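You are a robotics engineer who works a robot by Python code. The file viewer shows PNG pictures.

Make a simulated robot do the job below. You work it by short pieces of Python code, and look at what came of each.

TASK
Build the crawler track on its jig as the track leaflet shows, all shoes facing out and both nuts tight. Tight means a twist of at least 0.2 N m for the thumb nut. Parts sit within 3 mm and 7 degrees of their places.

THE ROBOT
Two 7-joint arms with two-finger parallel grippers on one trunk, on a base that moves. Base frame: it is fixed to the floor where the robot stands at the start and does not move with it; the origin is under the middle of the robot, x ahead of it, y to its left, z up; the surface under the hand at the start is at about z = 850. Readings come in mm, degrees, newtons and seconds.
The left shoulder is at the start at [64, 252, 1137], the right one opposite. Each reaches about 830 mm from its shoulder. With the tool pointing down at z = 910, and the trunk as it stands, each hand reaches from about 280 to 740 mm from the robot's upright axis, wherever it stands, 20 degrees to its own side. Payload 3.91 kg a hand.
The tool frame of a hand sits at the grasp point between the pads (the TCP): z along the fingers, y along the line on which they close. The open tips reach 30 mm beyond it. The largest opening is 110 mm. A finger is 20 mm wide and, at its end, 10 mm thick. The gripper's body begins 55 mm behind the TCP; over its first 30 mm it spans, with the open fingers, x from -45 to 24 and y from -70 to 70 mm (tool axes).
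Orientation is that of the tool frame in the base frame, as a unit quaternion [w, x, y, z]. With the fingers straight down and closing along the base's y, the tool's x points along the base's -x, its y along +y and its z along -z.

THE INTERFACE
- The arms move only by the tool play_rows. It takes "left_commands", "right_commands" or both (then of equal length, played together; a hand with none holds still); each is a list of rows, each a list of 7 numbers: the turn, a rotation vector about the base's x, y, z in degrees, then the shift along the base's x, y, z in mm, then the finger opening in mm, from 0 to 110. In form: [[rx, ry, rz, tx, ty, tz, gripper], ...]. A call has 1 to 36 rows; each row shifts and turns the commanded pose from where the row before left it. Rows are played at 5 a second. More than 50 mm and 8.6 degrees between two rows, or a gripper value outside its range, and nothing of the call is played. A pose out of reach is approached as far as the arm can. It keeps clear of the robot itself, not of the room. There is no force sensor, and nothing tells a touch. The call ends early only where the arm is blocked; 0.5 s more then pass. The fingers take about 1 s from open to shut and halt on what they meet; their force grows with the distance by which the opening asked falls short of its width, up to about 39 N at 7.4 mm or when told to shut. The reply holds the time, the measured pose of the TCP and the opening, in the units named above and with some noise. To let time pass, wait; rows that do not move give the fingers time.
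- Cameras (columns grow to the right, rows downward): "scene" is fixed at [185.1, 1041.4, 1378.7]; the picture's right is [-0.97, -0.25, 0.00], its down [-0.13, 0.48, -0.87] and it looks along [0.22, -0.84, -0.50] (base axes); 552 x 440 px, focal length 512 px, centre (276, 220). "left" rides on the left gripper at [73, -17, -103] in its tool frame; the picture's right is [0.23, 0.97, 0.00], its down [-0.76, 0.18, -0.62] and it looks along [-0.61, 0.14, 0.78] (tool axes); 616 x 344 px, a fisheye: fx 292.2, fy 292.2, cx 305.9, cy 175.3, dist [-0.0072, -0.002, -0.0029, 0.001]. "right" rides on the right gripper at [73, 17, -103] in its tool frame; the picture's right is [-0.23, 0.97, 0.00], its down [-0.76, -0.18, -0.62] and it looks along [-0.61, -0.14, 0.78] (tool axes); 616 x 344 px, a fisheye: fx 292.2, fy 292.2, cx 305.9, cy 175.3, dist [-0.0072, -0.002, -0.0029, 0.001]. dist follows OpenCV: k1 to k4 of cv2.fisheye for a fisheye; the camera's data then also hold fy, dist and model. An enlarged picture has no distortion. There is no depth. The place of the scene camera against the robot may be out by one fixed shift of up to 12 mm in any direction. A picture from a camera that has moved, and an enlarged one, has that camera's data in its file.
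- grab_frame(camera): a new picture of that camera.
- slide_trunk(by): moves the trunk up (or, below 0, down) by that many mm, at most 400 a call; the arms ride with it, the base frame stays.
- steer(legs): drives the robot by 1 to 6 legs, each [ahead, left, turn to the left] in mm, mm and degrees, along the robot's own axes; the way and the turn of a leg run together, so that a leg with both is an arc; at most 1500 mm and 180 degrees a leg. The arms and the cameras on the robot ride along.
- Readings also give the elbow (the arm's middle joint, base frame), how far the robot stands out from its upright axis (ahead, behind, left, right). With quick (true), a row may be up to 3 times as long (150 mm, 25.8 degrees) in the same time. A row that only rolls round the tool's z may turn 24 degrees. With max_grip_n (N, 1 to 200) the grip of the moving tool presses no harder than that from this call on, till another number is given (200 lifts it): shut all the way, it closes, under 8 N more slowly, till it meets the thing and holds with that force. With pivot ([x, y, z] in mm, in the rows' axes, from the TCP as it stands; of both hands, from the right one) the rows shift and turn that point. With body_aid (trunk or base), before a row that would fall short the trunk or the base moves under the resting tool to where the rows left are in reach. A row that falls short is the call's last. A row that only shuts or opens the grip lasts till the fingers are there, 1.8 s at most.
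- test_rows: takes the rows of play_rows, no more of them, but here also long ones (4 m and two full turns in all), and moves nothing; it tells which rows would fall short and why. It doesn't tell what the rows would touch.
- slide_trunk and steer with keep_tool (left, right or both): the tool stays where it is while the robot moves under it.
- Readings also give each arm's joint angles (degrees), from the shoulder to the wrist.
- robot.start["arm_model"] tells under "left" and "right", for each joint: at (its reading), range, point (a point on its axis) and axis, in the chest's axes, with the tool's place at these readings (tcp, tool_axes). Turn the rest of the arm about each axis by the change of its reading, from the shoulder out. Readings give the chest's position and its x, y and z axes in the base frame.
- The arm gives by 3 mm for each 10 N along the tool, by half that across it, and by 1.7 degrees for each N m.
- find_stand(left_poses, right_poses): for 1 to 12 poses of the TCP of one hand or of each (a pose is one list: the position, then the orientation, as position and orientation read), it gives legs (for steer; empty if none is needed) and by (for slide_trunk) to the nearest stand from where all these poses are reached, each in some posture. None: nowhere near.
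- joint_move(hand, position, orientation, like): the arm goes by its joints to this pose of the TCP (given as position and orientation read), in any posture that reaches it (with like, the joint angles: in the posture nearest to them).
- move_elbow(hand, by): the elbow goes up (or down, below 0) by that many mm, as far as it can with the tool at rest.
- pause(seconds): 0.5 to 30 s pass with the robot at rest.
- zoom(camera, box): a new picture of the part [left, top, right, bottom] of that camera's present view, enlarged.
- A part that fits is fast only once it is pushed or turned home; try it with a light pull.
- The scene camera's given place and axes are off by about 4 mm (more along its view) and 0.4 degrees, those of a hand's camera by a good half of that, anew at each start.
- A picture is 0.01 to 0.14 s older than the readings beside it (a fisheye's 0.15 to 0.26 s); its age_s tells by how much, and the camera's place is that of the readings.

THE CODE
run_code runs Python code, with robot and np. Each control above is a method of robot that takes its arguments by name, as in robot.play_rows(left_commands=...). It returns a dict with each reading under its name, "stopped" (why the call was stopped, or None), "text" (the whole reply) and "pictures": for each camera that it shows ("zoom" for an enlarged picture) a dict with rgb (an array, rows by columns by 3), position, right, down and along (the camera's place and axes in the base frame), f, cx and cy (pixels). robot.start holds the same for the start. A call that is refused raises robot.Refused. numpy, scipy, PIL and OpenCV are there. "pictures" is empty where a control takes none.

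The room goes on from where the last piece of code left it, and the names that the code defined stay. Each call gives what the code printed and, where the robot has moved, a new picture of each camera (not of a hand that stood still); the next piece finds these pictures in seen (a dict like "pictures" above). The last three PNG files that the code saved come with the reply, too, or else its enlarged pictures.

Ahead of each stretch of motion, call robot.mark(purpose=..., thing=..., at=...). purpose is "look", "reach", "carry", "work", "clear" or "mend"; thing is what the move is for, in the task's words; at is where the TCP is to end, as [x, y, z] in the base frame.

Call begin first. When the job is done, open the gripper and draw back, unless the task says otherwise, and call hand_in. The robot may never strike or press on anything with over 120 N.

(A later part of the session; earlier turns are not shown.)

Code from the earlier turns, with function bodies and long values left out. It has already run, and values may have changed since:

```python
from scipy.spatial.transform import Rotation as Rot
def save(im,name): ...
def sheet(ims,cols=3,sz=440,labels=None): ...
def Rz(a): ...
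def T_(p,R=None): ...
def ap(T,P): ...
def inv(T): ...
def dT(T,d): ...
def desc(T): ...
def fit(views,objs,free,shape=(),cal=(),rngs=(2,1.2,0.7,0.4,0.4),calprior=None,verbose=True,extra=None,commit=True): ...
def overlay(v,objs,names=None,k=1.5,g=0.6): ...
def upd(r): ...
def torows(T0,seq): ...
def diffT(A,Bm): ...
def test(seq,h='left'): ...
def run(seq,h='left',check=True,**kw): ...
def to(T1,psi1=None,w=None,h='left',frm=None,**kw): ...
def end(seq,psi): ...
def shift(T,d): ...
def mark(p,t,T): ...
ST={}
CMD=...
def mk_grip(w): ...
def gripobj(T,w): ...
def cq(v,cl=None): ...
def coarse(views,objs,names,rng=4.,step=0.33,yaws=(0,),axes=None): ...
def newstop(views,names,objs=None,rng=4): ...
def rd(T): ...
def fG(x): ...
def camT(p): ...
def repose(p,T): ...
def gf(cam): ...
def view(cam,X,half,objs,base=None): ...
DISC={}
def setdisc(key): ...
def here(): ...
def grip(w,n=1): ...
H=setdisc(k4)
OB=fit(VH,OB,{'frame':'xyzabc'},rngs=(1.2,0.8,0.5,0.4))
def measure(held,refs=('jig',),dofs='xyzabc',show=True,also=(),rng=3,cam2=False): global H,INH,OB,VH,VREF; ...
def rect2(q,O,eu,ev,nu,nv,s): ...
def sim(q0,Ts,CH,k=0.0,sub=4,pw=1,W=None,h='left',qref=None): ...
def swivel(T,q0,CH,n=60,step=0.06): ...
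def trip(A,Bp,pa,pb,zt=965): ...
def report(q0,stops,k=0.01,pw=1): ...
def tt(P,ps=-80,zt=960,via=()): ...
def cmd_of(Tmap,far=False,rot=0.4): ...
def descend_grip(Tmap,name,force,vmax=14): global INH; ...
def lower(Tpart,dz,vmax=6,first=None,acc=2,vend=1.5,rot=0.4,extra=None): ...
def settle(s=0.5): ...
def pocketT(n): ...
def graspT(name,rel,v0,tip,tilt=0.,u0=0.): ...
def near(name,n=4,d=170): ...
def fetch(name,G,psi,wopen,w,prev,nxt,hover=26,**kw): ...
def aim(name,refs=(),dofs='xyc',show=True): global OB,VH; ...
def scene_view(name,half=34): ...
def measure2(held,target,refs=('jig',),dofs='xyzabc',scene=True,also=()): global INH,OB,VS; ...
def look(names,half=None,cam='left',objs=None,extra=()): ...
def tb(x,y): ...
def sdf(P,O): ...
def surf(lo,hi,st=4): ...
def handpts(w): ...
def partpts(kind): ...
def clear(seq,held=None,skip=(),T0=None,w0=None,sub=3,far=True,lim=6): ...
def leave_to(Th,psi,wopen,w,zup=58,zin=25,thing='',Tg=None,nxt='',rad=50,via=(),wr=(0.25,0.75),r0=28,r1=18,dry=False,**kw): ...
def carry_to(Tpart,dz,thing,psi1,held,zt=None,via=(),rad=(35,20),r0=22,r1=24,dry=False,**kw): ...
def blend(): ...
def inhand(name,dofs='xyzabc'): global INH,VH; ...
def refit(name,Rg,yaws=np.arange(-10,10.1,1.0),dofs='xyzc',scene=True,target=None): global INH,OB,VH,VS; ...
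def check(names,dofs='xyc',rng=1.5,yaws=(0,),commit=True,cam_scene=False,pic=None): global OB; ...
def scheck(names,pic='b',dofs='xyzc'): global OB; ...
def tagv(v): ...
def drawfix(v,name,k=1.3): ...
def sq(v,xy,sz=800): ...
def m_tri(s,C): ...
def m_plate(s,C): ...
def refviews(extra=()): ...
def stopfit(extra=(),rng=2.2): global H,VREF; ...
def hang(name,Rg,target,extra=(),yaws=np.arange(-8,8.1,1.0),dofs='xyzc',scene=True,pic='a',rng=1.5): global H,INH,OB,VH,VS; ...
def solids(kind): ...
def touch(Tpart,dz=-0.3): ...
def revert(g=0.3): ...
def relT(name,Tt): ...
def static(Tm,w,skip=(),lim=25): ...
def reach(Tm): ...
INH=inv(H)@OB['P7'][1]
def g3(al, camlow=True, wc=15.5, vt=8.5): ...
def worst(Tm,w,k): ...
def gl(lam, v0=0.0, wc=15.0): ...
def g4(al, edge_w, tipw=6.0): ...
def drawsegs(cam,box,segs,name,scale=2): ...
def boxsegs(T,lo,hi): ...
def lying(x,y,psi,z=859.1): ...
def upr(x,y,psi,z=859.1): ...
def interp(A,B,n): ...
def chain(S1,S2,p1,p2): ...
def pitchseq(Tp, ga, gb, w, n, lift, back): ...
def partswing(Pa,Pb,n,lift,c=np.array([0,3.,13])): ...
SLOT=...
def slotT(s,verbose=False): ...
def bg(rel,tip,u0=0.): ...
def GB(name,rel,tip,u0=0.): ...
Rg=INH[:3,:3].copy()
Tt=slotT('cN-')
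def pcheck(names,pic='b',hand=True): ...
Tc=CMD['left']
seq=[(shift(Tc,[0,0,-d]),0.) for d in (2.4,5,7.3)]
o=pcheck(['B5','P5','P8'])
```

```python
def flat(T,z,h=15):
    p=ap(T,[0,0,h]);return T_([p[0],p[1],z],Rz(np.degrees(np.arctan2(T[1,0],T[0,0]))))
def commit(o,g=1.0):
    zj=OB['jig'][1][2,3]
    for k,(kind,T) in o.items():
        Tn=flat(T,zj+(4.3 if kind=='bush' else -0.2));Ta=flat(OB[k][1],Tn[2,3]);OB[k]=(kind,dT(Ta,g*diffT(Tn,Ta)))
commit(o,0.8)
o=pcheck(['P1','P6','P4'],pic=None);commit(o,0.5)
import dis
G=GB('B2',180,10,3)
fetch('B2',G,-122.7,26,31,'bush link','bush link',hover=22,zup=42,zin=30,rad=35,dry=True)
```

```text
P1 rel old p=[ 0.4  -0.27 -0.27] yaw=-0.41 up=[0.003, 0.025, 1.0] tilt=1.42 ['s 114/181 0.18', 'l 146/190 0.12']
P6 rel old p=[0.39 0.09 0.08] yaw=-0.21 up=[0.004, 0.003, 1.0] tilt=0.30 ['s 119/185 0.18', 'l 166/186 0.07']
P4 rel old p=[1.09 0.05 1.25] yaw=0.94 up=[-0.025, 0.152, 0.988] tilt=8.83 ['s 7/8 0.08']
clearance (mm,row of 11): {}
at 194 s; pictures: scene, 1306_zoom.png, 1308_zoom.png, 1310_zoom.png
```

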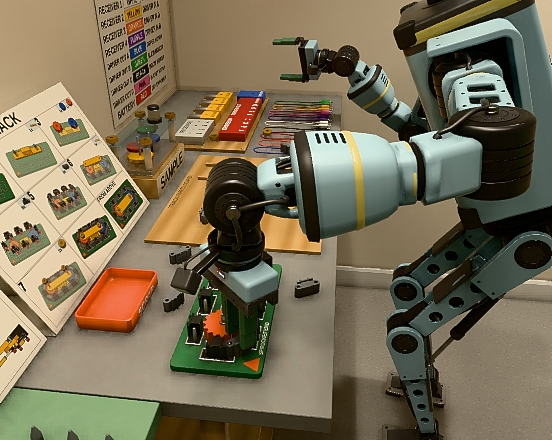

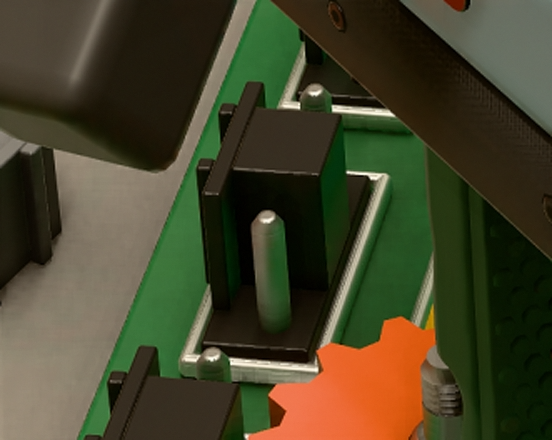

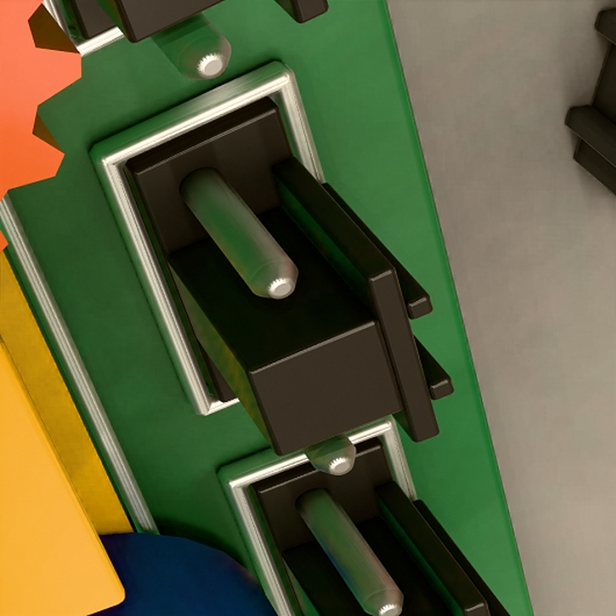

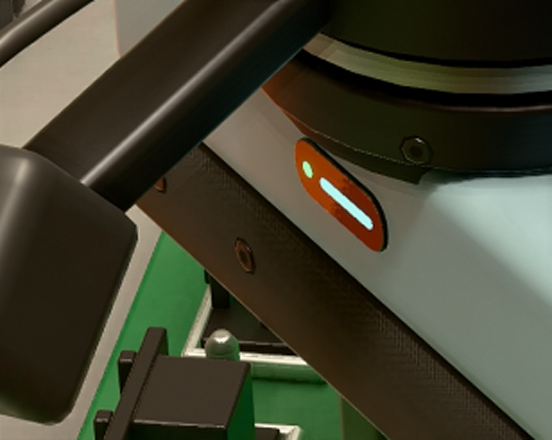

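```python
OB['P4']=('pin',T_([446.27,398.89,863.25],Rz(-82.36)))
_pc=pcheck
def npts(k):
    return sum(int(s.split()[1].split('/')[0]) for s in fit.info.get(k,[]))
def pcheck(names,pic='b',hand=True,minpts=90):
    vv=[];out={};key=VREF[0]['stop']
    for k in names:
        vs=[scene_view(k)]
        if hand:
            vh=look([k])
            for v in vh: v['stop']=key
            vs+=vh
        o=fit(vs,OB,{k:'xyzabc' if OB[k][0]=='bush' else 'xyc'},rngs=(1.2,0.9,0.7,0.5,0.35),verbose=False);vv+=[overlay(v,o,[k]) for v in vs]
        ok=npts(k)>=minpts
        if ok: out[k]=o[k]
        print(k,'rel old',desc(inv(OB[k][1])@o[k][1]),fit.info.get(k),'' if ok else 'IGNORED')
    if pic: save(sheet(vv[:8],min(4,len(vv)),400),pic)
    return out
fetch('B2',G,-122.7,26,31,'bush link','bush link',hover=22,zup=42,zin=30,rad=35);settle()
aim('B2');print(desc(inv(OB['B2'][1])@H))
scheck(['P7','P3','P8','B5'])
```

```text
clearance (mm,row of 11): {}
t=194.5 n=1 meas-cmd [-2.64, 0.17, -2.91, -0.05, -0.02, 0.05] w 26.0 psi -128 q [96, 96, -78, 80, 94, -82, -145]
t=197.2 n=11 meas-cmd [-4.45, 1.39, -0.59, 0.2, 0.11, -0.05] w 31.1 psi -123 q [102, 67, -75, 82, 84, -90, -108]
@197.7 offset [-0.24, 1.14, -0.49, -0.01, -0.0, 0.0] {'B2': ['l 148/173 0.11']}
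disc [-4.79, 2.83, -1.38, 0.19, 0.11, -0.05]
B2 p=[541.18 334.79 851.09] yaw=57.31 up=[0.0, 0.0, 1.0] tilt=0.00 | l 159/179 0.11
moved by [-0.02 -0.01  0.    0.    0.    0.03]
p=[ 4.77  6.18 60.92] yaw=-0.08 up=[0.002, 0.003, -1.0] tilt=179.78
P7 scene: in jig p=[  0.35 -38.93  -0.2 ] yaw=179.95 up=[0.0, 0.0, 1.0] tilt=0.00 | change [ 0.04 -0.91  0.    0.    0.   -0.25] ['s 136/163 0.11']
P3 scene: in jig p=[ 63.79 -38.54  -0.2 ] yaw=179.88 up=[0.0, 0.0, 1.0] tilt=0.00 | change [ 0.11 -0.02  0.    0.    0.   -0.22] ['s 122/158 0.09']
P8 scene: in jig p=[-63.69 -39.03  -0.2 ] yaw=-179.92 up=[0.0, 0.0, 1.0] tilt=0.00 | change [-0.08  0.47  0.    0.    0.   -0.12] ['s 97/126 0.10']
B5 scene: in jig p=[-90.99 -28.23   4.3 ] yaw=134.59 up=[0.0, 0.0, 1.0] tilt=0.00 | change [-0.22 -0.17  0.    0.    0.   -0.19] ['s 145/148 0.06']
at 198 s; pictures: scene, left, a.png, b.png
```

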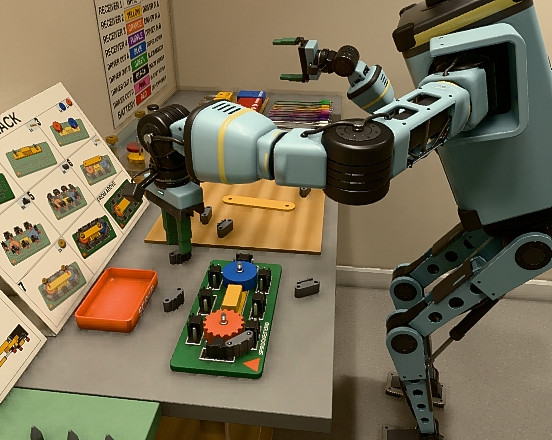

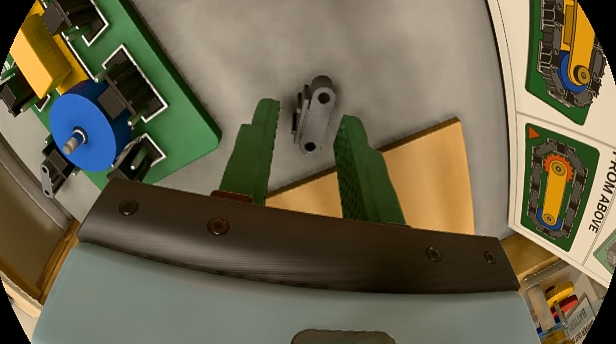

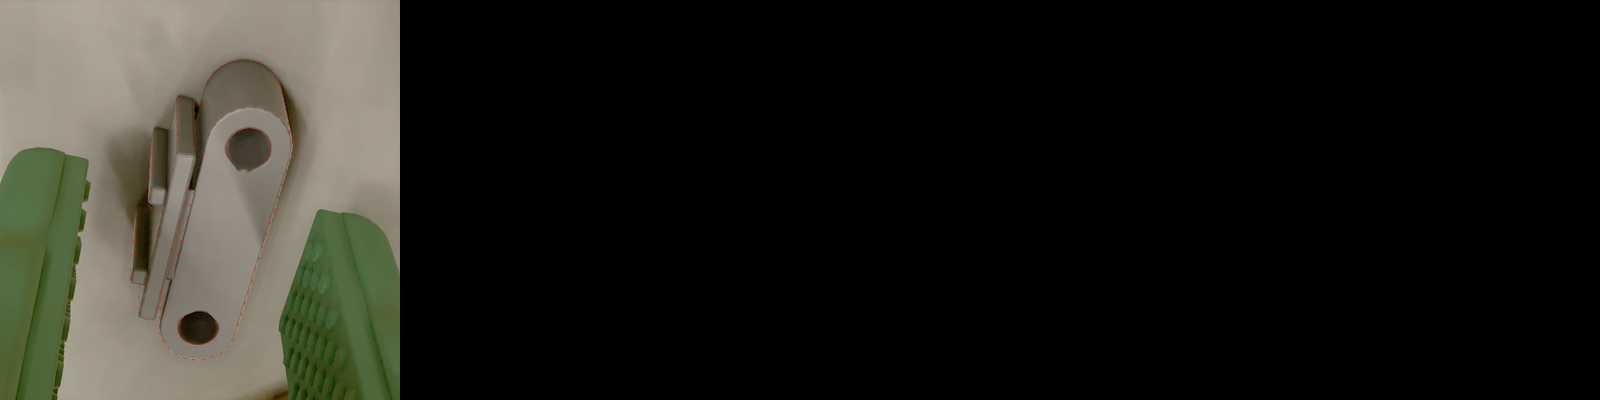

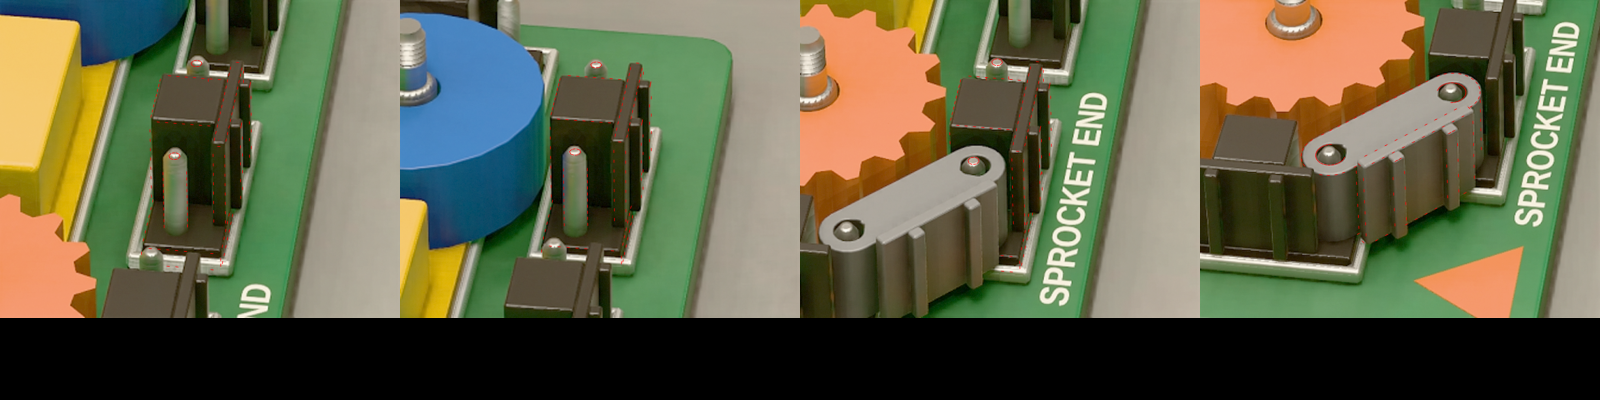

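```python
OB['P7']=('pin',dT(OB['P7'][1],np.array([0.02,-0.5,0,0,0,-0.12])))
def bush_go(name,slot,G,psi,zt=962,out=0.2,dz=27.5,**kw):
    global Tt,Rg
    revert(0.25);descend_grip(G(),name,22);print('width',ST['w']);o=inhand(name);Rg=INH[:3,:3].copy()
    assert 18<ST['w']<20.3 and abs(INH[2,2])>0.9993,'grip'
    Tt=slotT(slot);kw.setdefault('r1',50)
    carry_to(Tt@T_([0,out,0],np.eye(3)),dz,'bush link',psi,name,zt=zt,**kw);settle()
    hang(name,None,Tt,extra=SLOT[slot],dofs='xyzabc')
    o=pcheck(list(SLOT[slot]));commit(o,0.6);Tt=slotT(slot,True);print('NOW rel slot',desc(inv(Tt)@OB[name][1]),'| in hand change since grip',Rot.from_matrix(INH[:3,:3]@Rg.T).as_rotvec(degrees=True).round(1))
bush_go('B2','N+',G,-82.2)
```

```text
t=199.7 n=5 meas-cmd [-2.19, 0.05, 0.15, 0.28, 0.15, -0.1] w 19.1 psi -123 q [100, 66, -75, 82, 83, -88, -108]
width 19.1
in hand p=[-2.1   2.92 40.59] yaw=-0.16 up=[0.001, 0.009, -1.0] tilt=179.50 | change [ 0.9  -0.38  0.59  0.5  -0.08 -0.16] {'B2': ['l 128/138 0.08']}
clearance (mm,row of 10): {'part-P3': (4.8, 10), 'part-P7': (4.9, 10)}
t=202.3 n=11 meas-cmd [-4.84, -0.09, -2.62, 0.21, 0.02, 0.28] w 19.1 psi -82 q [94, 101, -73, 108, 92, -83, -75]
@202.8 offset [-0.78, 0.44, 2.23, 0.01, -0.08, -0.08] disc [-5.51, 0.35, -0.29, 0.22, -0.07, 0.19] {'jig': ['l 5/7 0.15', 'l 46/71 0.16', 'l 33/42 0.13', 'l 21/40 0.18'], 'P7': ['l 149/181 0.09'], 'P3': ['l 15/20 0.16']}
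HAND rel target p=[ 1.02  2.3  27.54] yaw=0.12 up=[-0.006, -0.0, 1.0] tilt=0.37 {'B2': ['l 143/147 0.06']}
BOTH rel target p=[ 0.65  2.31 26.8 ] yaw=0.12 up=[-0.004, 0.001, 1.0] tilt=0.24 ['l 139/146 0.10', 's 131/143 0.11'] offset [-0.83  0.42  2.11]
in hand p=[-2.45  2.88 41.19] yaw=-0.09 up=[0.001, 0.01, -1.0] tilt=179.43
P7 rel old p=[-0.04 -0.02  0.  ] yaw=0.15 up=[0.0, 0.0, 1.0] tilt=0.00 ['s 118/160 0.14', 'l 158/182 0.06'] 
P3 rel old p=[-0.22  0.13  0.  ] yaw=1.23 up=[0.0, 0.0, 1.0] tilt=0.00 ['s 19/25 0.13', 'l 16/17 0.06'] IGNORED
N+ span 31.78 in jig p=[ 31.86 -38.76   4.3 ] yaw=-179.71 up=[0.0, 0.0, 1.0] tilt=0.00
NOW rel slot p=[ 0.66  2.33 26.8 ] yaw=0.19 up=[-0.004, 0.001, 1.0] tilt=0.24 | in hand change since grip [0.1 0.  0.1]
at 203 s; pictures: scene, left, a.png, b.png
```

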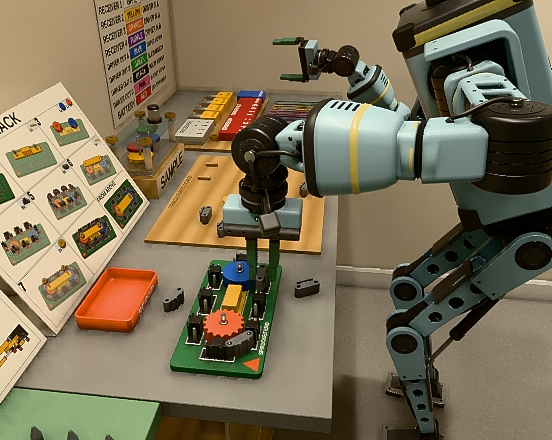

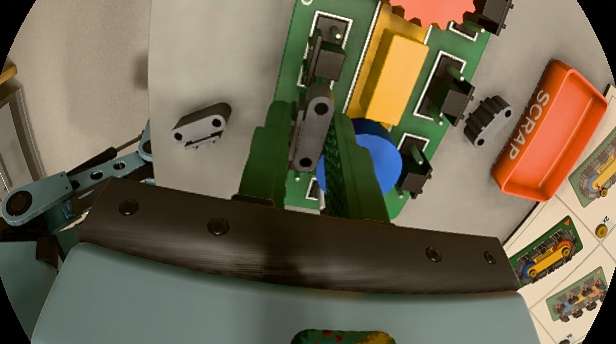

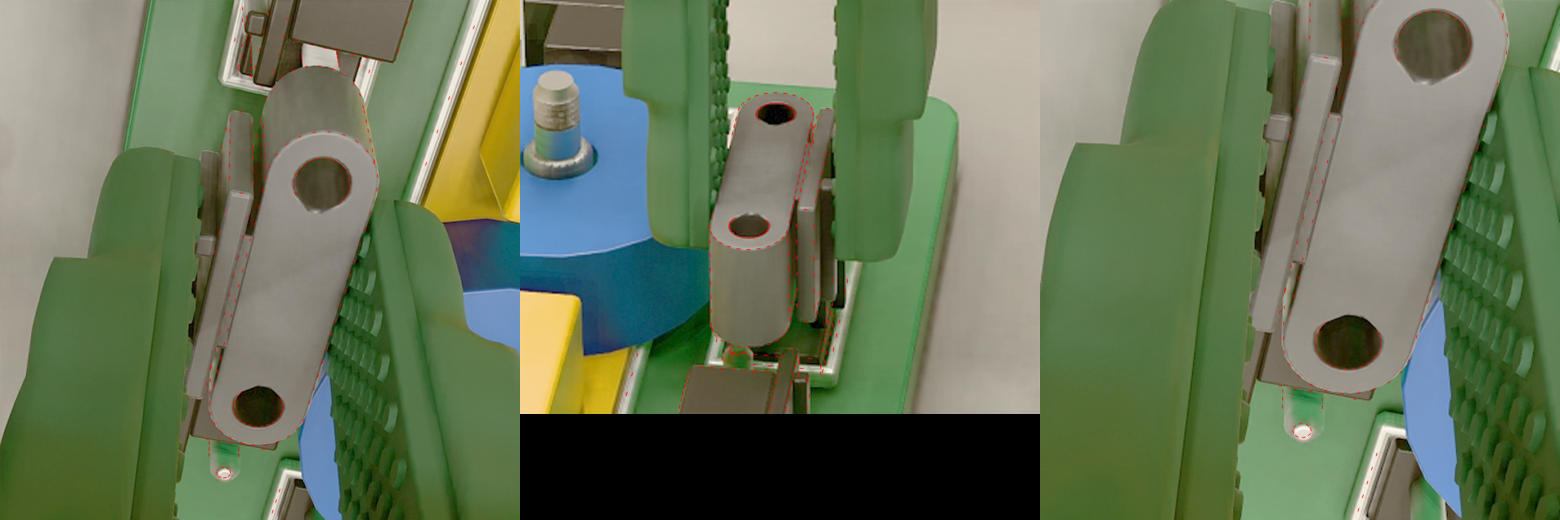

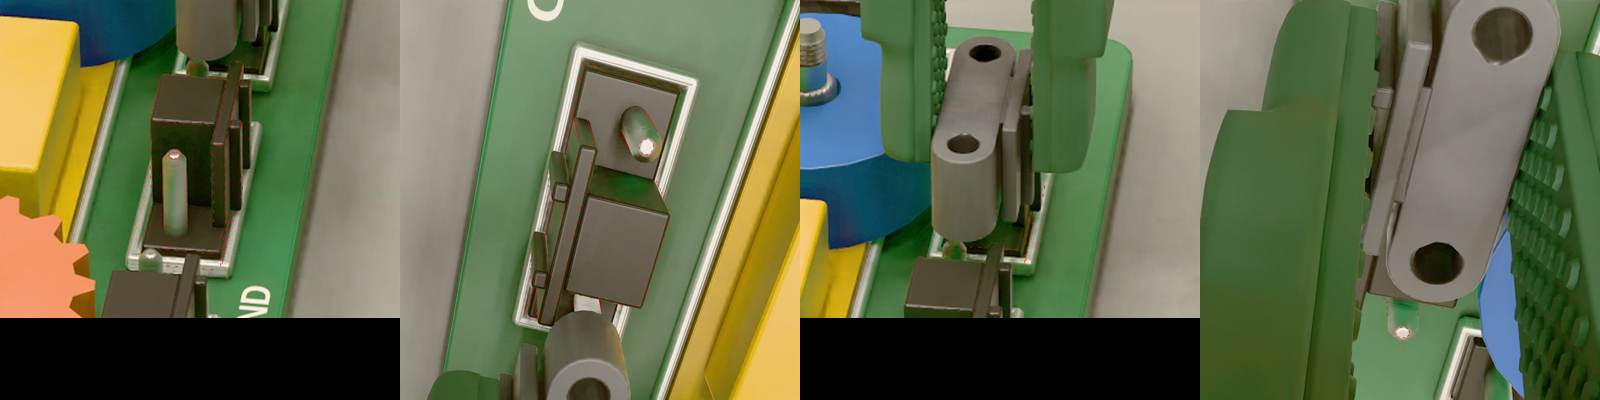

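```python
def bush_enter(name,slot,dz=19.5,g=0.15,out=0.0):
    revert(g);lower(Tt@T_([0,out,0],np.eye(3)),dz,vmax=3,acc=1.5,first=2.0);settle()
    hang(name,None,Tt,extra=SLOT[slot],dofs='xyzabc');print('tip z over jig %.1f'%(ap(H,[0,0,30])[2]-863.45))
    return pcheck(list(SLOT[slot]),pic=None)
o=bush_enter('B2','N+')
```

```text
t=203.9 n=3 meas-cmd [-3.48, 0.86, -2.37, -0.0, -0.13, 0.26] w 19.1 psi -82 q [94, 100, -74, 107, 92, -82, -75]
@204.4 offset [-1.67, -0.22, 1.96, -0.0, -0.07, -0.03] disc [-5.05, 0.64, -0.51, -0.01, -0.19, 0.23] {'jig': ['l 7/8 0.22', 'l 48/72 0.20', 'l 31/42 0.18', 'l 24/40 0.20'], 'P7': ['l 140/176 0.12'], 'P3': ['l 9/11 0.21']}
HAND rel target p=[ 0.87 -0.26 20.26] yaw=0.25 up=[-0.004, 0.001, 1.0] tilt=0.22 {'B2': ['l 126/130 0.07']}
BOTH rel target p=[-0.16 -0.44 18.5 ] yaw=0.19 up=[0.009, 0.001, 1.0] tilt=0.51 ['l 122/132 0.09', 's 116/131 0.08'] offset [-1.67 -0.23  1.76]
in hand p=[-2.92  2.99 41.86] yaw=-0.12 up=[0.008, 0.012, -1.0] tilt=179.18
tip z over jig 34.6
P7 rel old p=[-0.01 -0.12  0.  ] yaw=0.11 up=[0.0, 0.0, 1.0] tilt=0.00 ['s 125/154 0.09', 'l 151/177 0.06'] 
P3 rel old p=[-0.19  0.2   0.  ] yaw=0.97 up=[0.0, 0.0, 1.0] tilt=0.00 ['s 21/27 0.12', 'l 10/10 0.08'] IGNORED
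at 204 s; pictures: scene, left, a.png
```

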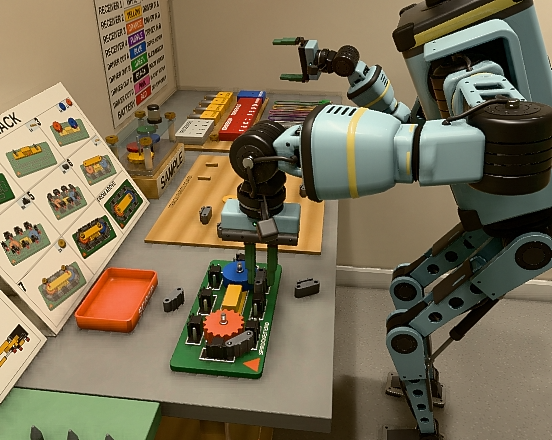

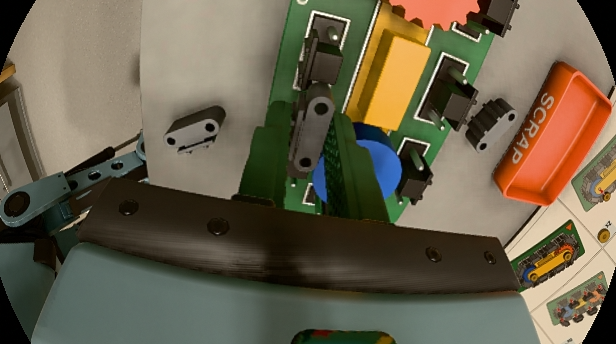

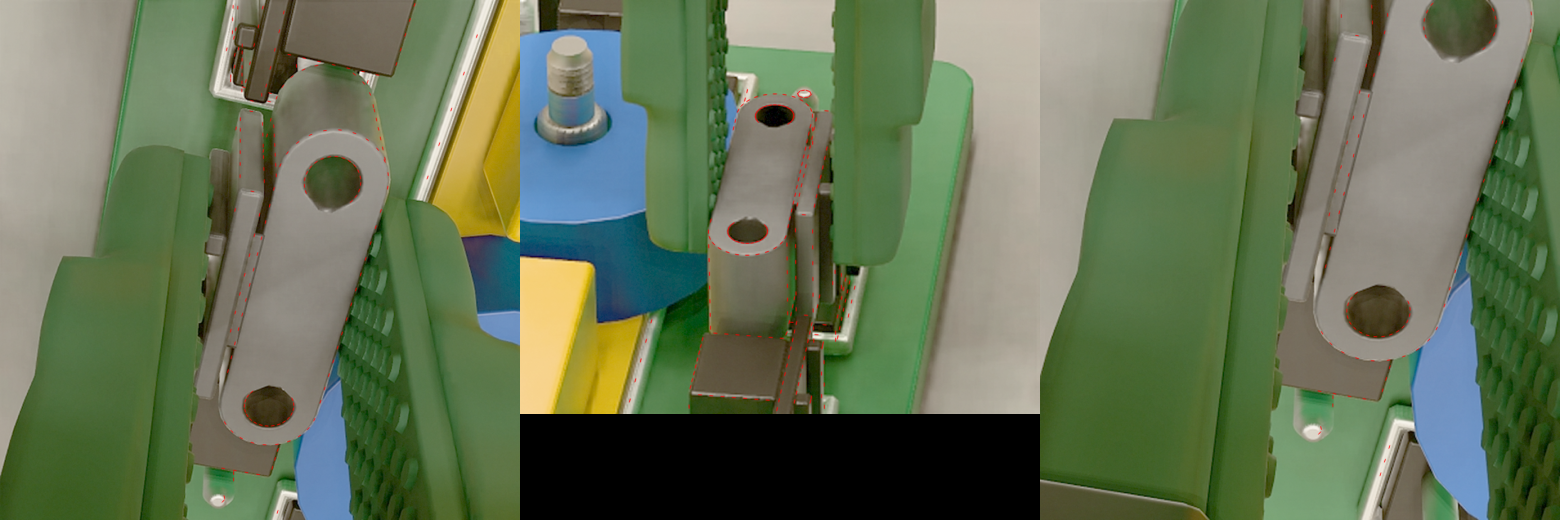

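```python
def bush_down(name,slot,d,lat=(0,0)):
    Tc=CMD['left'];n=max(2,int(np.ceil(d/3.6)));s=np.arange(1,n+1)/n;s=0.6*s+0.4*np.sin(s*np.pi/2)
    l=Tt[:3,:3]@np.array([lat[0],lat[1],0])
    run([(shift(Tc,l*min(1,2*x)+np.array([0,0,-d*x])),0.) for x in s]);settle()
    hang(name,None,Tt,extra=SLOT[slot],dofs='xyzabc');print('tip z over jig %.1f'%(ap(H,[0,0,30])[2]-863.45))
    return pcheck(list(SLOT[slot]),pic=None)
o=bush_down('B2','N+',17.5,(0,0.25))
```

```text
t=205.7 n=5 meas-cmd [-2.63, 0.8, -2.37, -0.16, -0.14, 0.19] w 19.1 psi -82 q [92, 100, -75, 106, 91, -79, -75]
@206.2 offset [-2.2, -0.26, 2.13, -0.01, -0.07, -0.05] disc [-5.03, 0.64, -0.13, -0.01, -0.19, 0.21] {'jig': ['l 41/65 0.18', 'l 22/36 0.23', 'l 30/43 0.08'], 'P7': ['l 135/170 0.15'], 'P3': ['l 10/14 0.08']}
HAND rel target p=[0.27 0.03 2.29] yaw=0.43 up=[0.002, -0.008, 1.0] tilt=0.44 {'B2': ['l 95/101 0.09']}
BOTH rel target p=[-0.7  -0.13  0.81] yaw=0.34 up=[0.012, -0.011, 1.0] tilt=0.92 ['l 89/101 0.10', 's 82/93 0.10'] offset [-2.22 -0.27  2.11]
in hand p=[-3.45  2.93 42.59] yaw=-0.30 up=[0.011, 0.023, -1.0] tilt=178.54
tip z over jig 17.7
P7 rel old p=[-0.39 -0.13  0.  ] yaw=-0.04 up=[0.0, 0.0, 1.0] tilt=0.00 ['s 126/162 0.09', 'l 152/176 0.12'] 
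P3 rel old p=[-0.65 -0.01  0.  ] yaw=-0.07 up=[0.0, 0.0, 1.0] tilt=0.00 ['s 25/32 0.07', 'l 13/13 0.04'] IGNORED
at 206 s; pictures: scene, left, a.png
```

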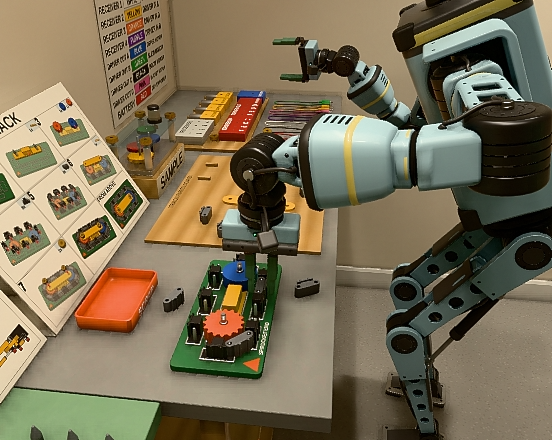

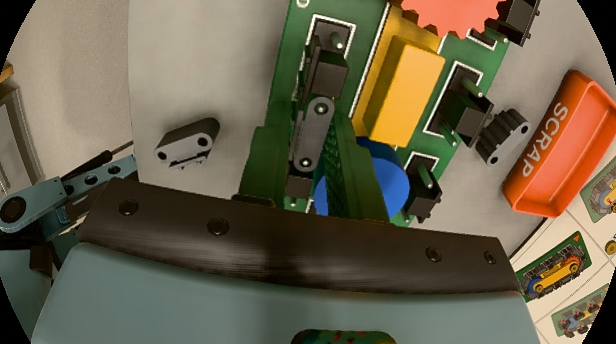

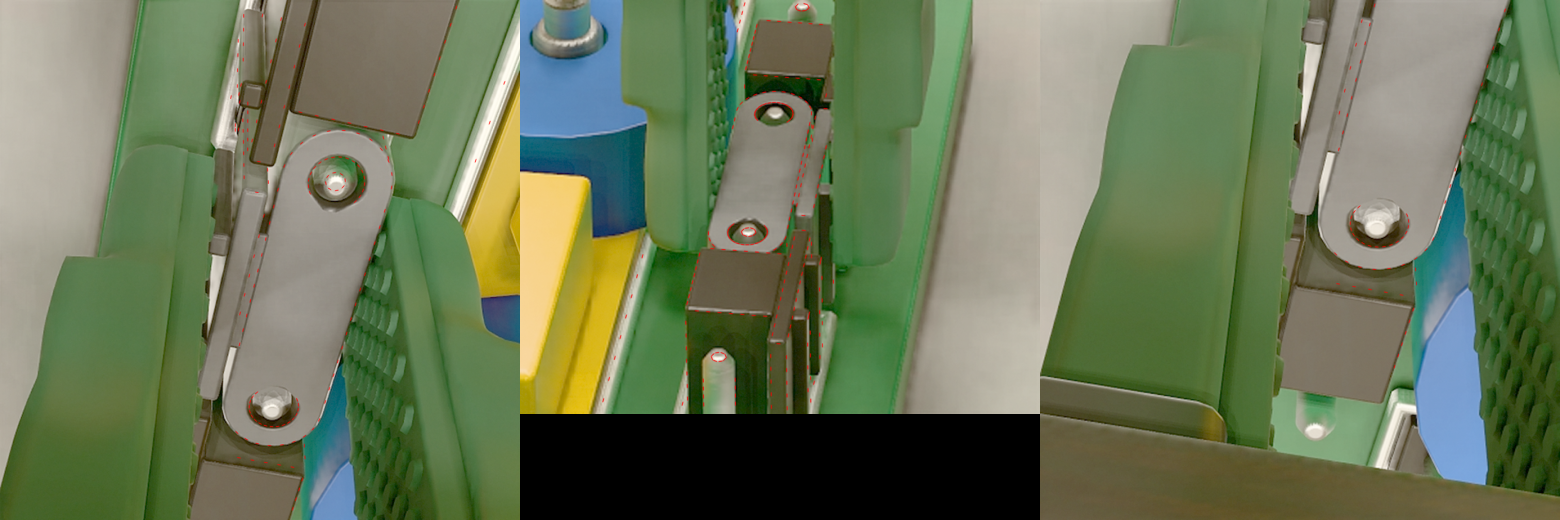

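```python
commit(o,0.6);OB['B2']=('bush',flat(OB['B2'][1],863.45+4.3))
G=GB('B1',180,10,-3)
fetch('B1',G,-102.5,24,31,'bush link','bush link',hover=22,zup=48,zin=34,rad=30);settle()
aim('B1');print(desc(inv(OB['B1'][1])@H))
o=pcheck(['B2','P7','P3','P8'],hand=False);commit(o,0.5)
```

```text
clearance (mm,row of 8): {'hand-B2': (0.9, 1), 'hand-idl': (1.3, 1)}
t=206.8 n=1 meas-cmd [-2.83, 1.0, -2.17, -0.0, -0.13, 0.26] w 24.0 psi -82 q [92, 100, -75, 106, 91, -79, -75]
t=209.0 n=8 meas-cmd [-2.39, 0.69, -1.83, 0.0, 0.0, 0.17] w 30.8 psi -103 q [97, 75, -71, 73, 85, -88, -105]
@209.5 offset [-1.79, -0.01, 0.12, -0.0, -0.01, -0.01] {'B1': ['l 157/173 0.09']}
disc [-4.08, 0.68, -1.51, -0.0, -0.01, 0.16]
B1 p=[499.18 457.81 851.03] yaw=77.65 up=[0.0, 0.0, 1.0] tilt=0.00 | l 161/173 0.08
moved by [ 0.02 -0.01  0.    0.    0.    0.16]
p=[-2.29  4.28 60.79] yaw=0.00 up=[-0.0, -0.0, -1.0] tilt=179.99
B2 rel old p=[7.03 0.93 4.99] yaw=-0.24 up=[-0.007, 0.003, 1.0] tilt=0.41 ['s 117/136 0.06'] 
P7 rel old p=[ 0.03 -0.02  0.  ] yaw=0.10 up=[0.0, 0.0, 1.0] tilt=0.00 ['s 125/162 0.09'] 
P3 rel old p=[-0.47 -0.1   0.  ] yaw=-0.25 up=[0.0, 0.0, 1.0] tilt=0.00 ['s 69/91 0.10'] IGNORED
P8 rel old p=[0.49 0.01 0.  ] yaw=-0.14 up=[0.0, 0.0, 1.0] tilt=0.00 ['s 96/126 0.09']
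at 210 s; pictures: scene, left, a.png, b.png
```

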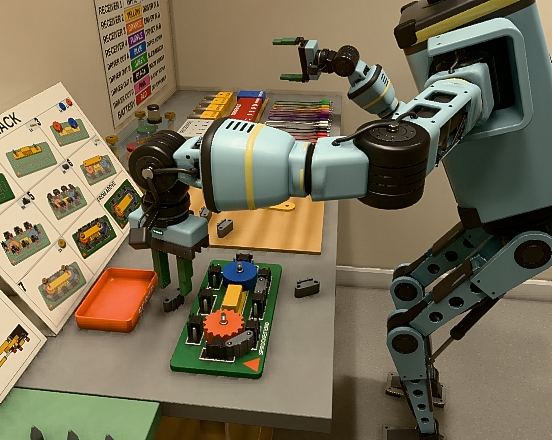

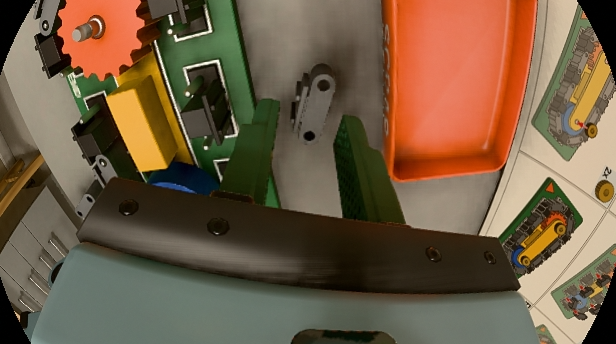

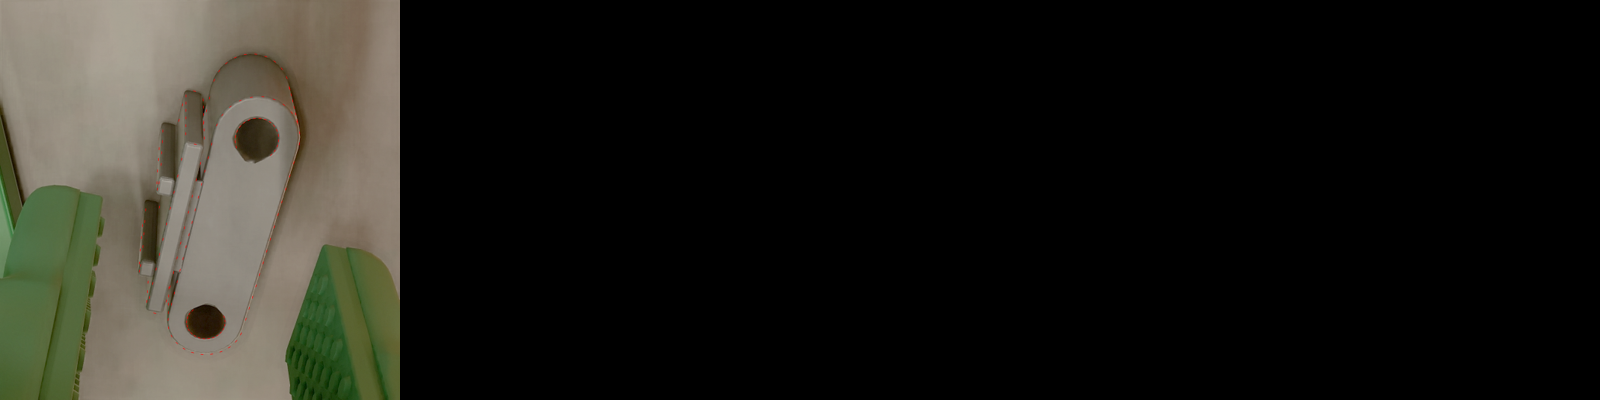

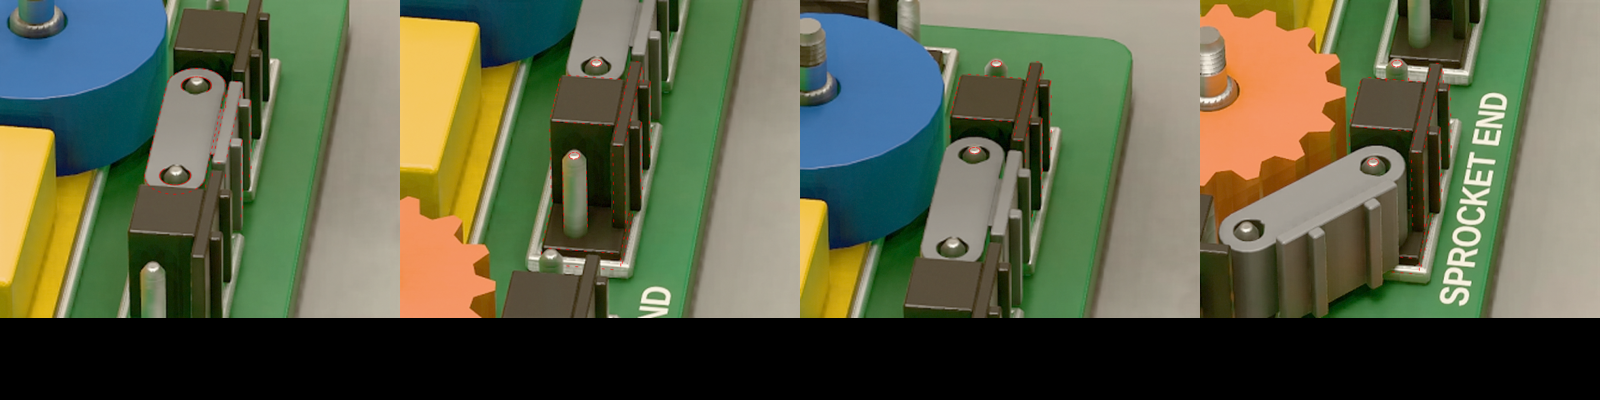

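```python
OB['B2']=('bush',slotT('N+'))
DISC['avg'][:3]=[-4.0,0.3,-0.5]
bush_go('B1','N-',G,-82.3,zt=964,r1=30)
```

```text
t=211.5 n=5 meas-cmd [-2.66, -0.45, -1.49, -0.02, -0.16, 0.07] w 19.0 psi -102 q [94, 74, -71, 72, 85, -86, -105]
width 19.0
in hand p=[ 3.39  2.85 40.09] yaw=0.16 up=[-0.003, 0.009, -1.0] tilt=179.48 | change [ 0.39 -0.45  0.09  0.5   0.15  0.16] {'B1': ['l 131/141 0.09']}
clearance (mm,row of 8): {'part-P7': (4.8, 8), 'part-P8': (4.9, 8)}
t=213.7 n=9 meas-cmd [-4.87, -0.82, -1.43, 0.03, 0.1, 0.14] w 18.6 psi -82 q [95, 101, -75, 97, 94, -83, -86]
@214.2 offset [-1.34, 0.74, 0.94, -0.01, -0.01, 0.08] disc [-5.81, -0.07, 0.01, 0.1, 0.02, 0.06] {'jig': ['l 3/10 0.34', 'l 30/56 0.23', 'l 15/24 0.18', 'l 27/47 0.18'], 'tri': ['l 30/30 0.07'], 'P8': ['l 122/153 0.11'], 'P7': ['l 3/9 0.40']}
HAND rel target p=[-0.24  2.02 27.72] yaw=0.12 up=[0.001, 0.001, 1.0] tilt=0.08 {'B1': ['l 139/147 0.06']}
BOTH rel target p=[-0.66  1.8  26.46] yaw=0.21 up=[0.006, 0.002, 1.0] tilt=0.36 ['l 133/147 0.09', 's 131/147 0.07'] offset [-1.32  0.76  0.54]
in hand p=[ 2.77  3.07 41.25] yaw=-0.03 up=[0.005, 0.006, -1.0] tilt=179.56
P8 rel old p=[0.21 0.02 0.  ] yaw=0.32 up=[0.0, 0.0, 1.0] tilt=0.00 ['s 98/123 0.13', 'l 136/152 0.09'] 
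P7 rel old p=[-0.24  0.12  0.  ] yaw=-0.40 up=[0.0, 0.0, 1.0] tilt=0.00 ['s 16/28 0.15', 'l 10/12 0.15'] IGNORED
N- span 31.76 in jig p=[-31.69 -38.89   4.3 ] yaw=-179.83 up=[0.0, 0.0, 1.0] tilt=0.00
NOW rel slot p=[-0.72  1.82 26.46] yaw=0.28 up=[0.006, 0.002, 1.0] tilt=0.36 | in hand change since grip [-0.2 -0.4 -0.2]
at 214 s; pictures: scene, left, a.png, b.png
```

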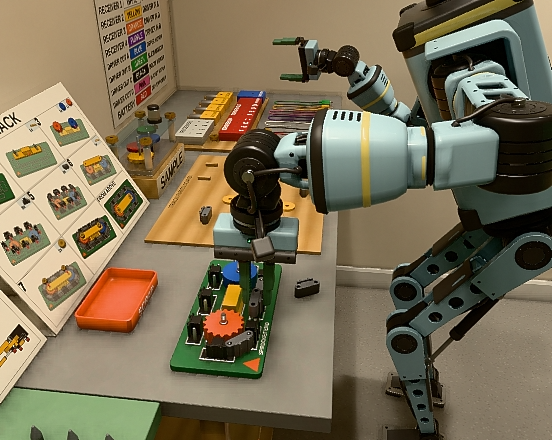

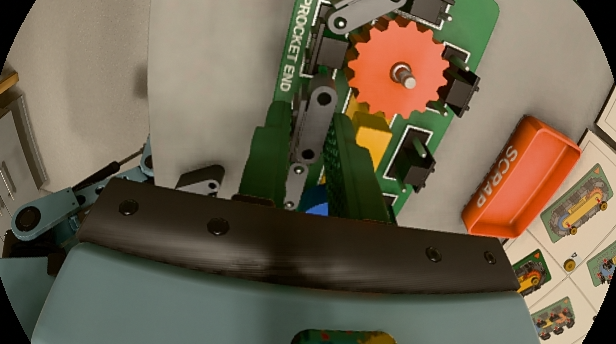

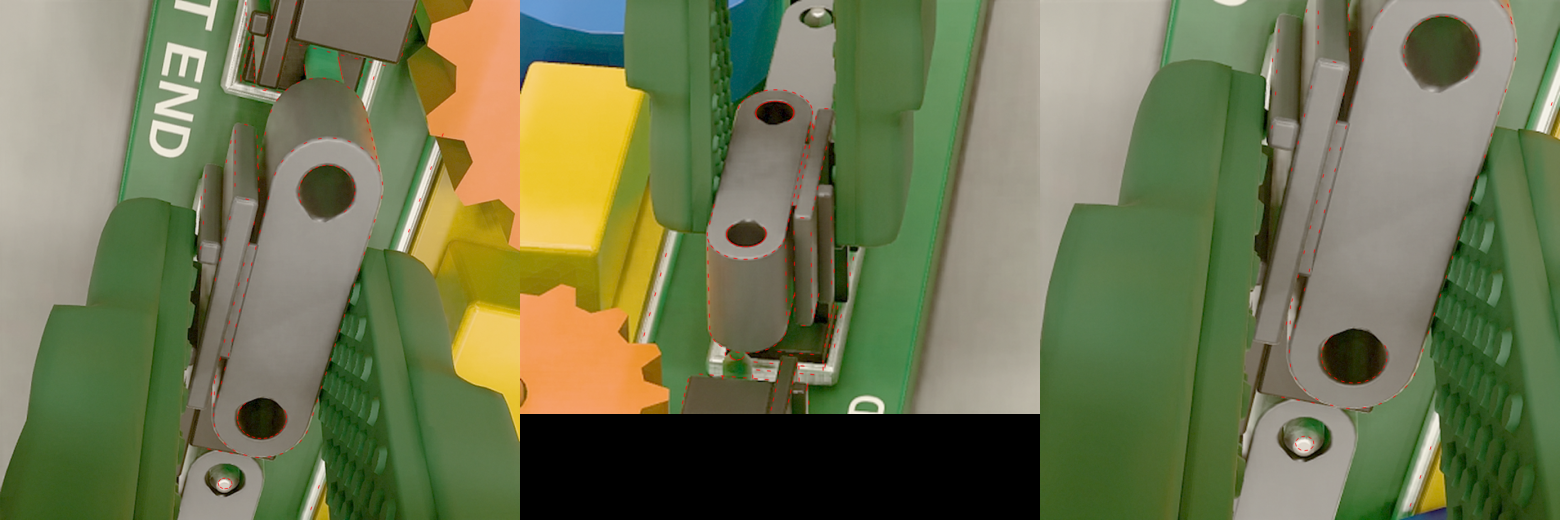

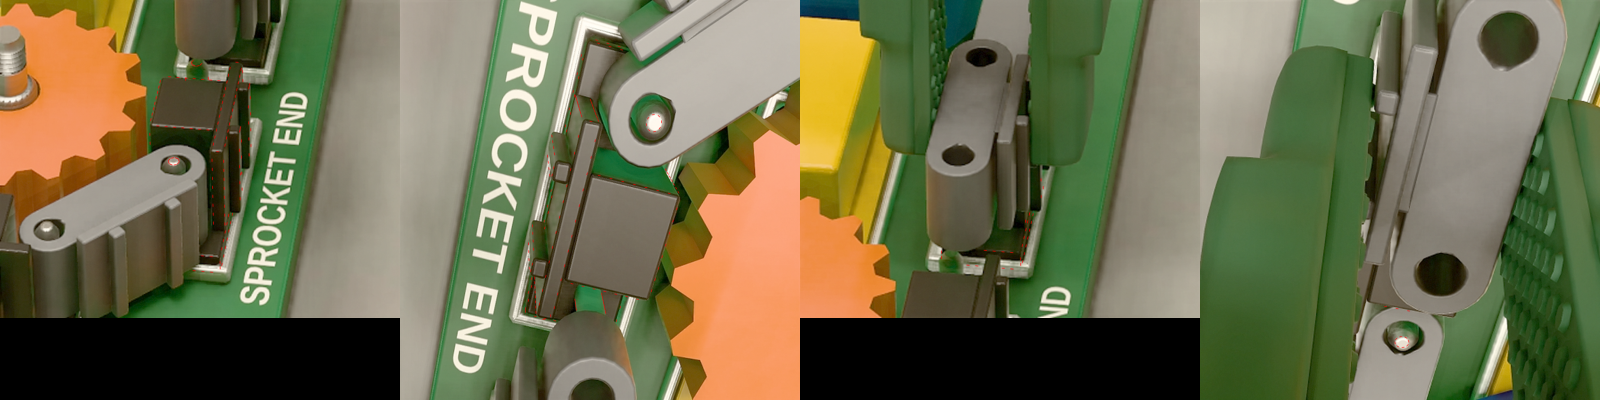

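```python
o=bush_enter('B1','N-',dz=19.0,g=0.2,out=0.1)
```

```text
t=215.0 n=3 meas-cmd [-2.46, -0.91, -1.9, 0.16, -0.23, -0.07] w 18.6 psi -82 q [94, 101, -75, 97, 93, -82, -86]
@215.5 offset [-1.84, 0.76, 2.32, 0.0, -0.05, 0.01] disc [-4.3, -0.15, 0.32, 0.15, -0.12, -0.05] {'jig': ['l 5/11 0.27', 'l 37/54 0.13', 'l 9/18 0.12', 'l 32/43 0.12'], 'tri': ['l 29/29 0.11'], 'P8': ['l 106/141 0.14'], 'P7': ['l 7/11 0.16']}
HAND rel target p=[ 0.48 -0.74 20.68] yaw=-0.08 up=[-0.011, 0.001, 1.0] tilt=0.62 {'B1': ['l 138/142 0.07']}
BOTH rel target p=[-0.41 -0.77 19.08] yaw=-0.10 up=[0.001, -0.0, 1.0] tilt=0.05 ['l 128/141 0.09', 's 113/135 0.07'] offset [-1.9   0.68  2.02]
in hand p=[ 2.53  2.96 41.53] yaw=0.01 up=[0.008, 0.009, -1.0] tilt=179.34
tip z over jig 34.9
P8 rel old p=[ 0.08 -0.05  0.  ] yaw=0.04 up=[0.0, 0.0, 1.0] tilt=0.00 ['s 93/116 0.11', 'l 130/141 0.07'] 
P7 rel old p=[-0.24  0.01  0.  ] yaw=-0.02 up=[0.0, 0.0, 1.0] tilt=0.00 ['s 20/30 0.16', 'l 10/11 0.06'] IGNORED
at 216 s; pictures: scene, left, a.png
```

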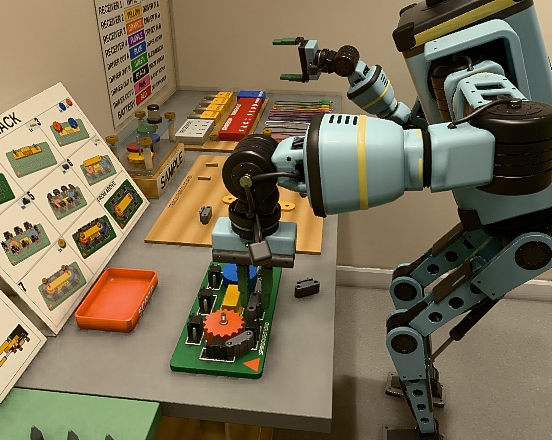

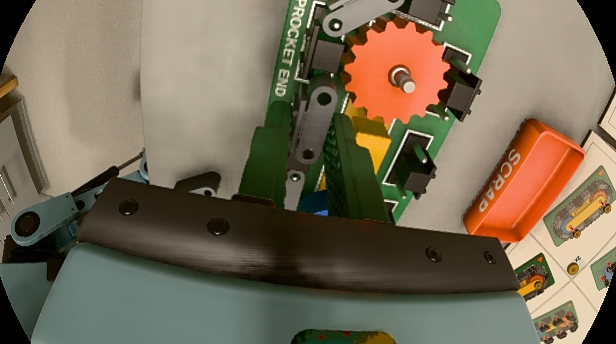

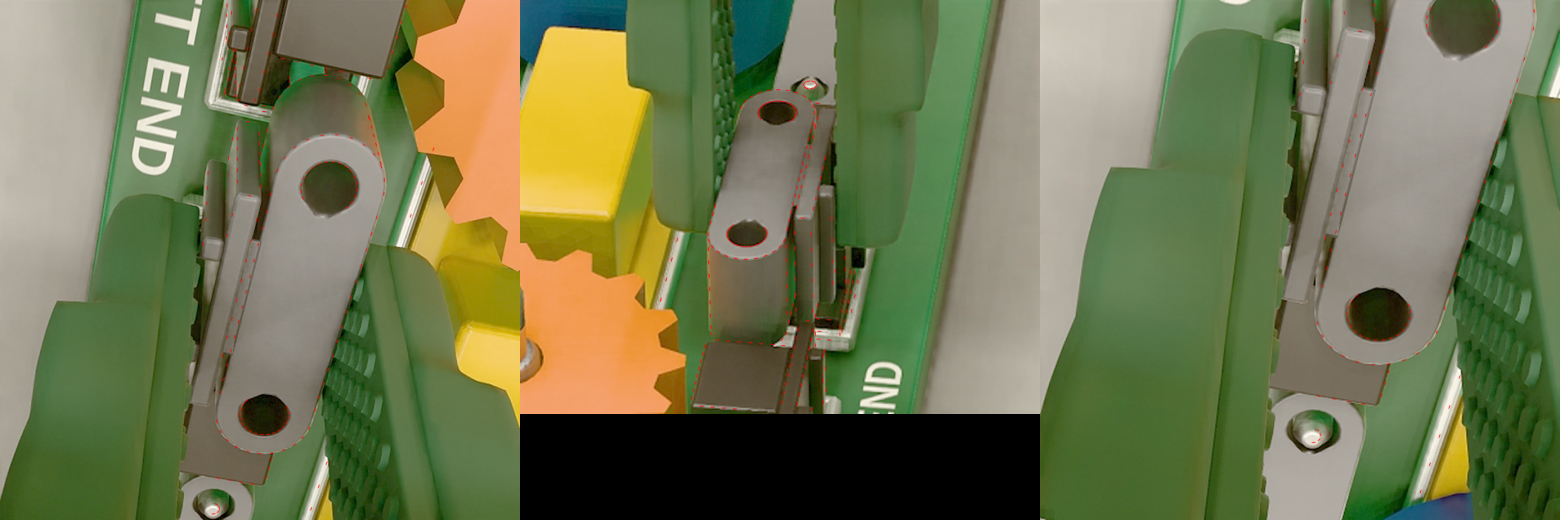

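```python
o=bush_down('B1','N-',18.0,(0,0.6))
```

```text
t=216.8 n=5 meas-cmd [-2.56, 0.27, -3.5, 0.15, -0.07, -0.07] w 18.6 psi -82 q [93, 100, -77, 96, 93, -78, -86]
@217.3 offset [-1.74, 0.52, 2.89, 0.03, -0.04, -0.05] disc [-4.4, 0.69, -0.51, 0.18, -0.11, -0.12] {'jig': ['l 20/40 0.28', 'l 2/11 0.68', 'l 21/40 0.16'], 'tri': ['l 28/28 0.07'], 'P8': ['l 103/139 0.16'], 'P7': ['l 16/25 0.05']}
HAND rel target p=[-0.64 -0.25 -0.64] yaw=-0.77 up=[0.024, -0.009, 1.0] tilt=1.45 {'B1': ['l 92/107 0.07']}
BOTH rel target p=[ 0.16 -0.33  0.01] yaw=-0.43 up=[0.003, -0.002, 1.0] tilt=0.20 ['l 99/110 0.11', 's 85/92 0.07'] offset [-1.71  0.52  2.77]
in hand p=[ 2.18  3.02 41.95] yaw=0.27 up=[0.01, 0.01, -1.0] tilt=179.19
tip z over jig 16.2
P8 rel old p=[ 0.5 -0.3  0. ] yaw=0.41 up=[0.0, 0.0, 1.0] tilt=0.00 ['s 93/123 0.15', 'l 123/137 0.07'] 
P7 rel old p=[-0.34 -0.07  0.  ] yaw=-0.43 up=[0.0, 0.0, 1.0] tilt=0.00 ['s 29/40 0.13', 'l 25/25 0.03'] IGNORED
at 217 s; pictures: scene, left, a.png
```

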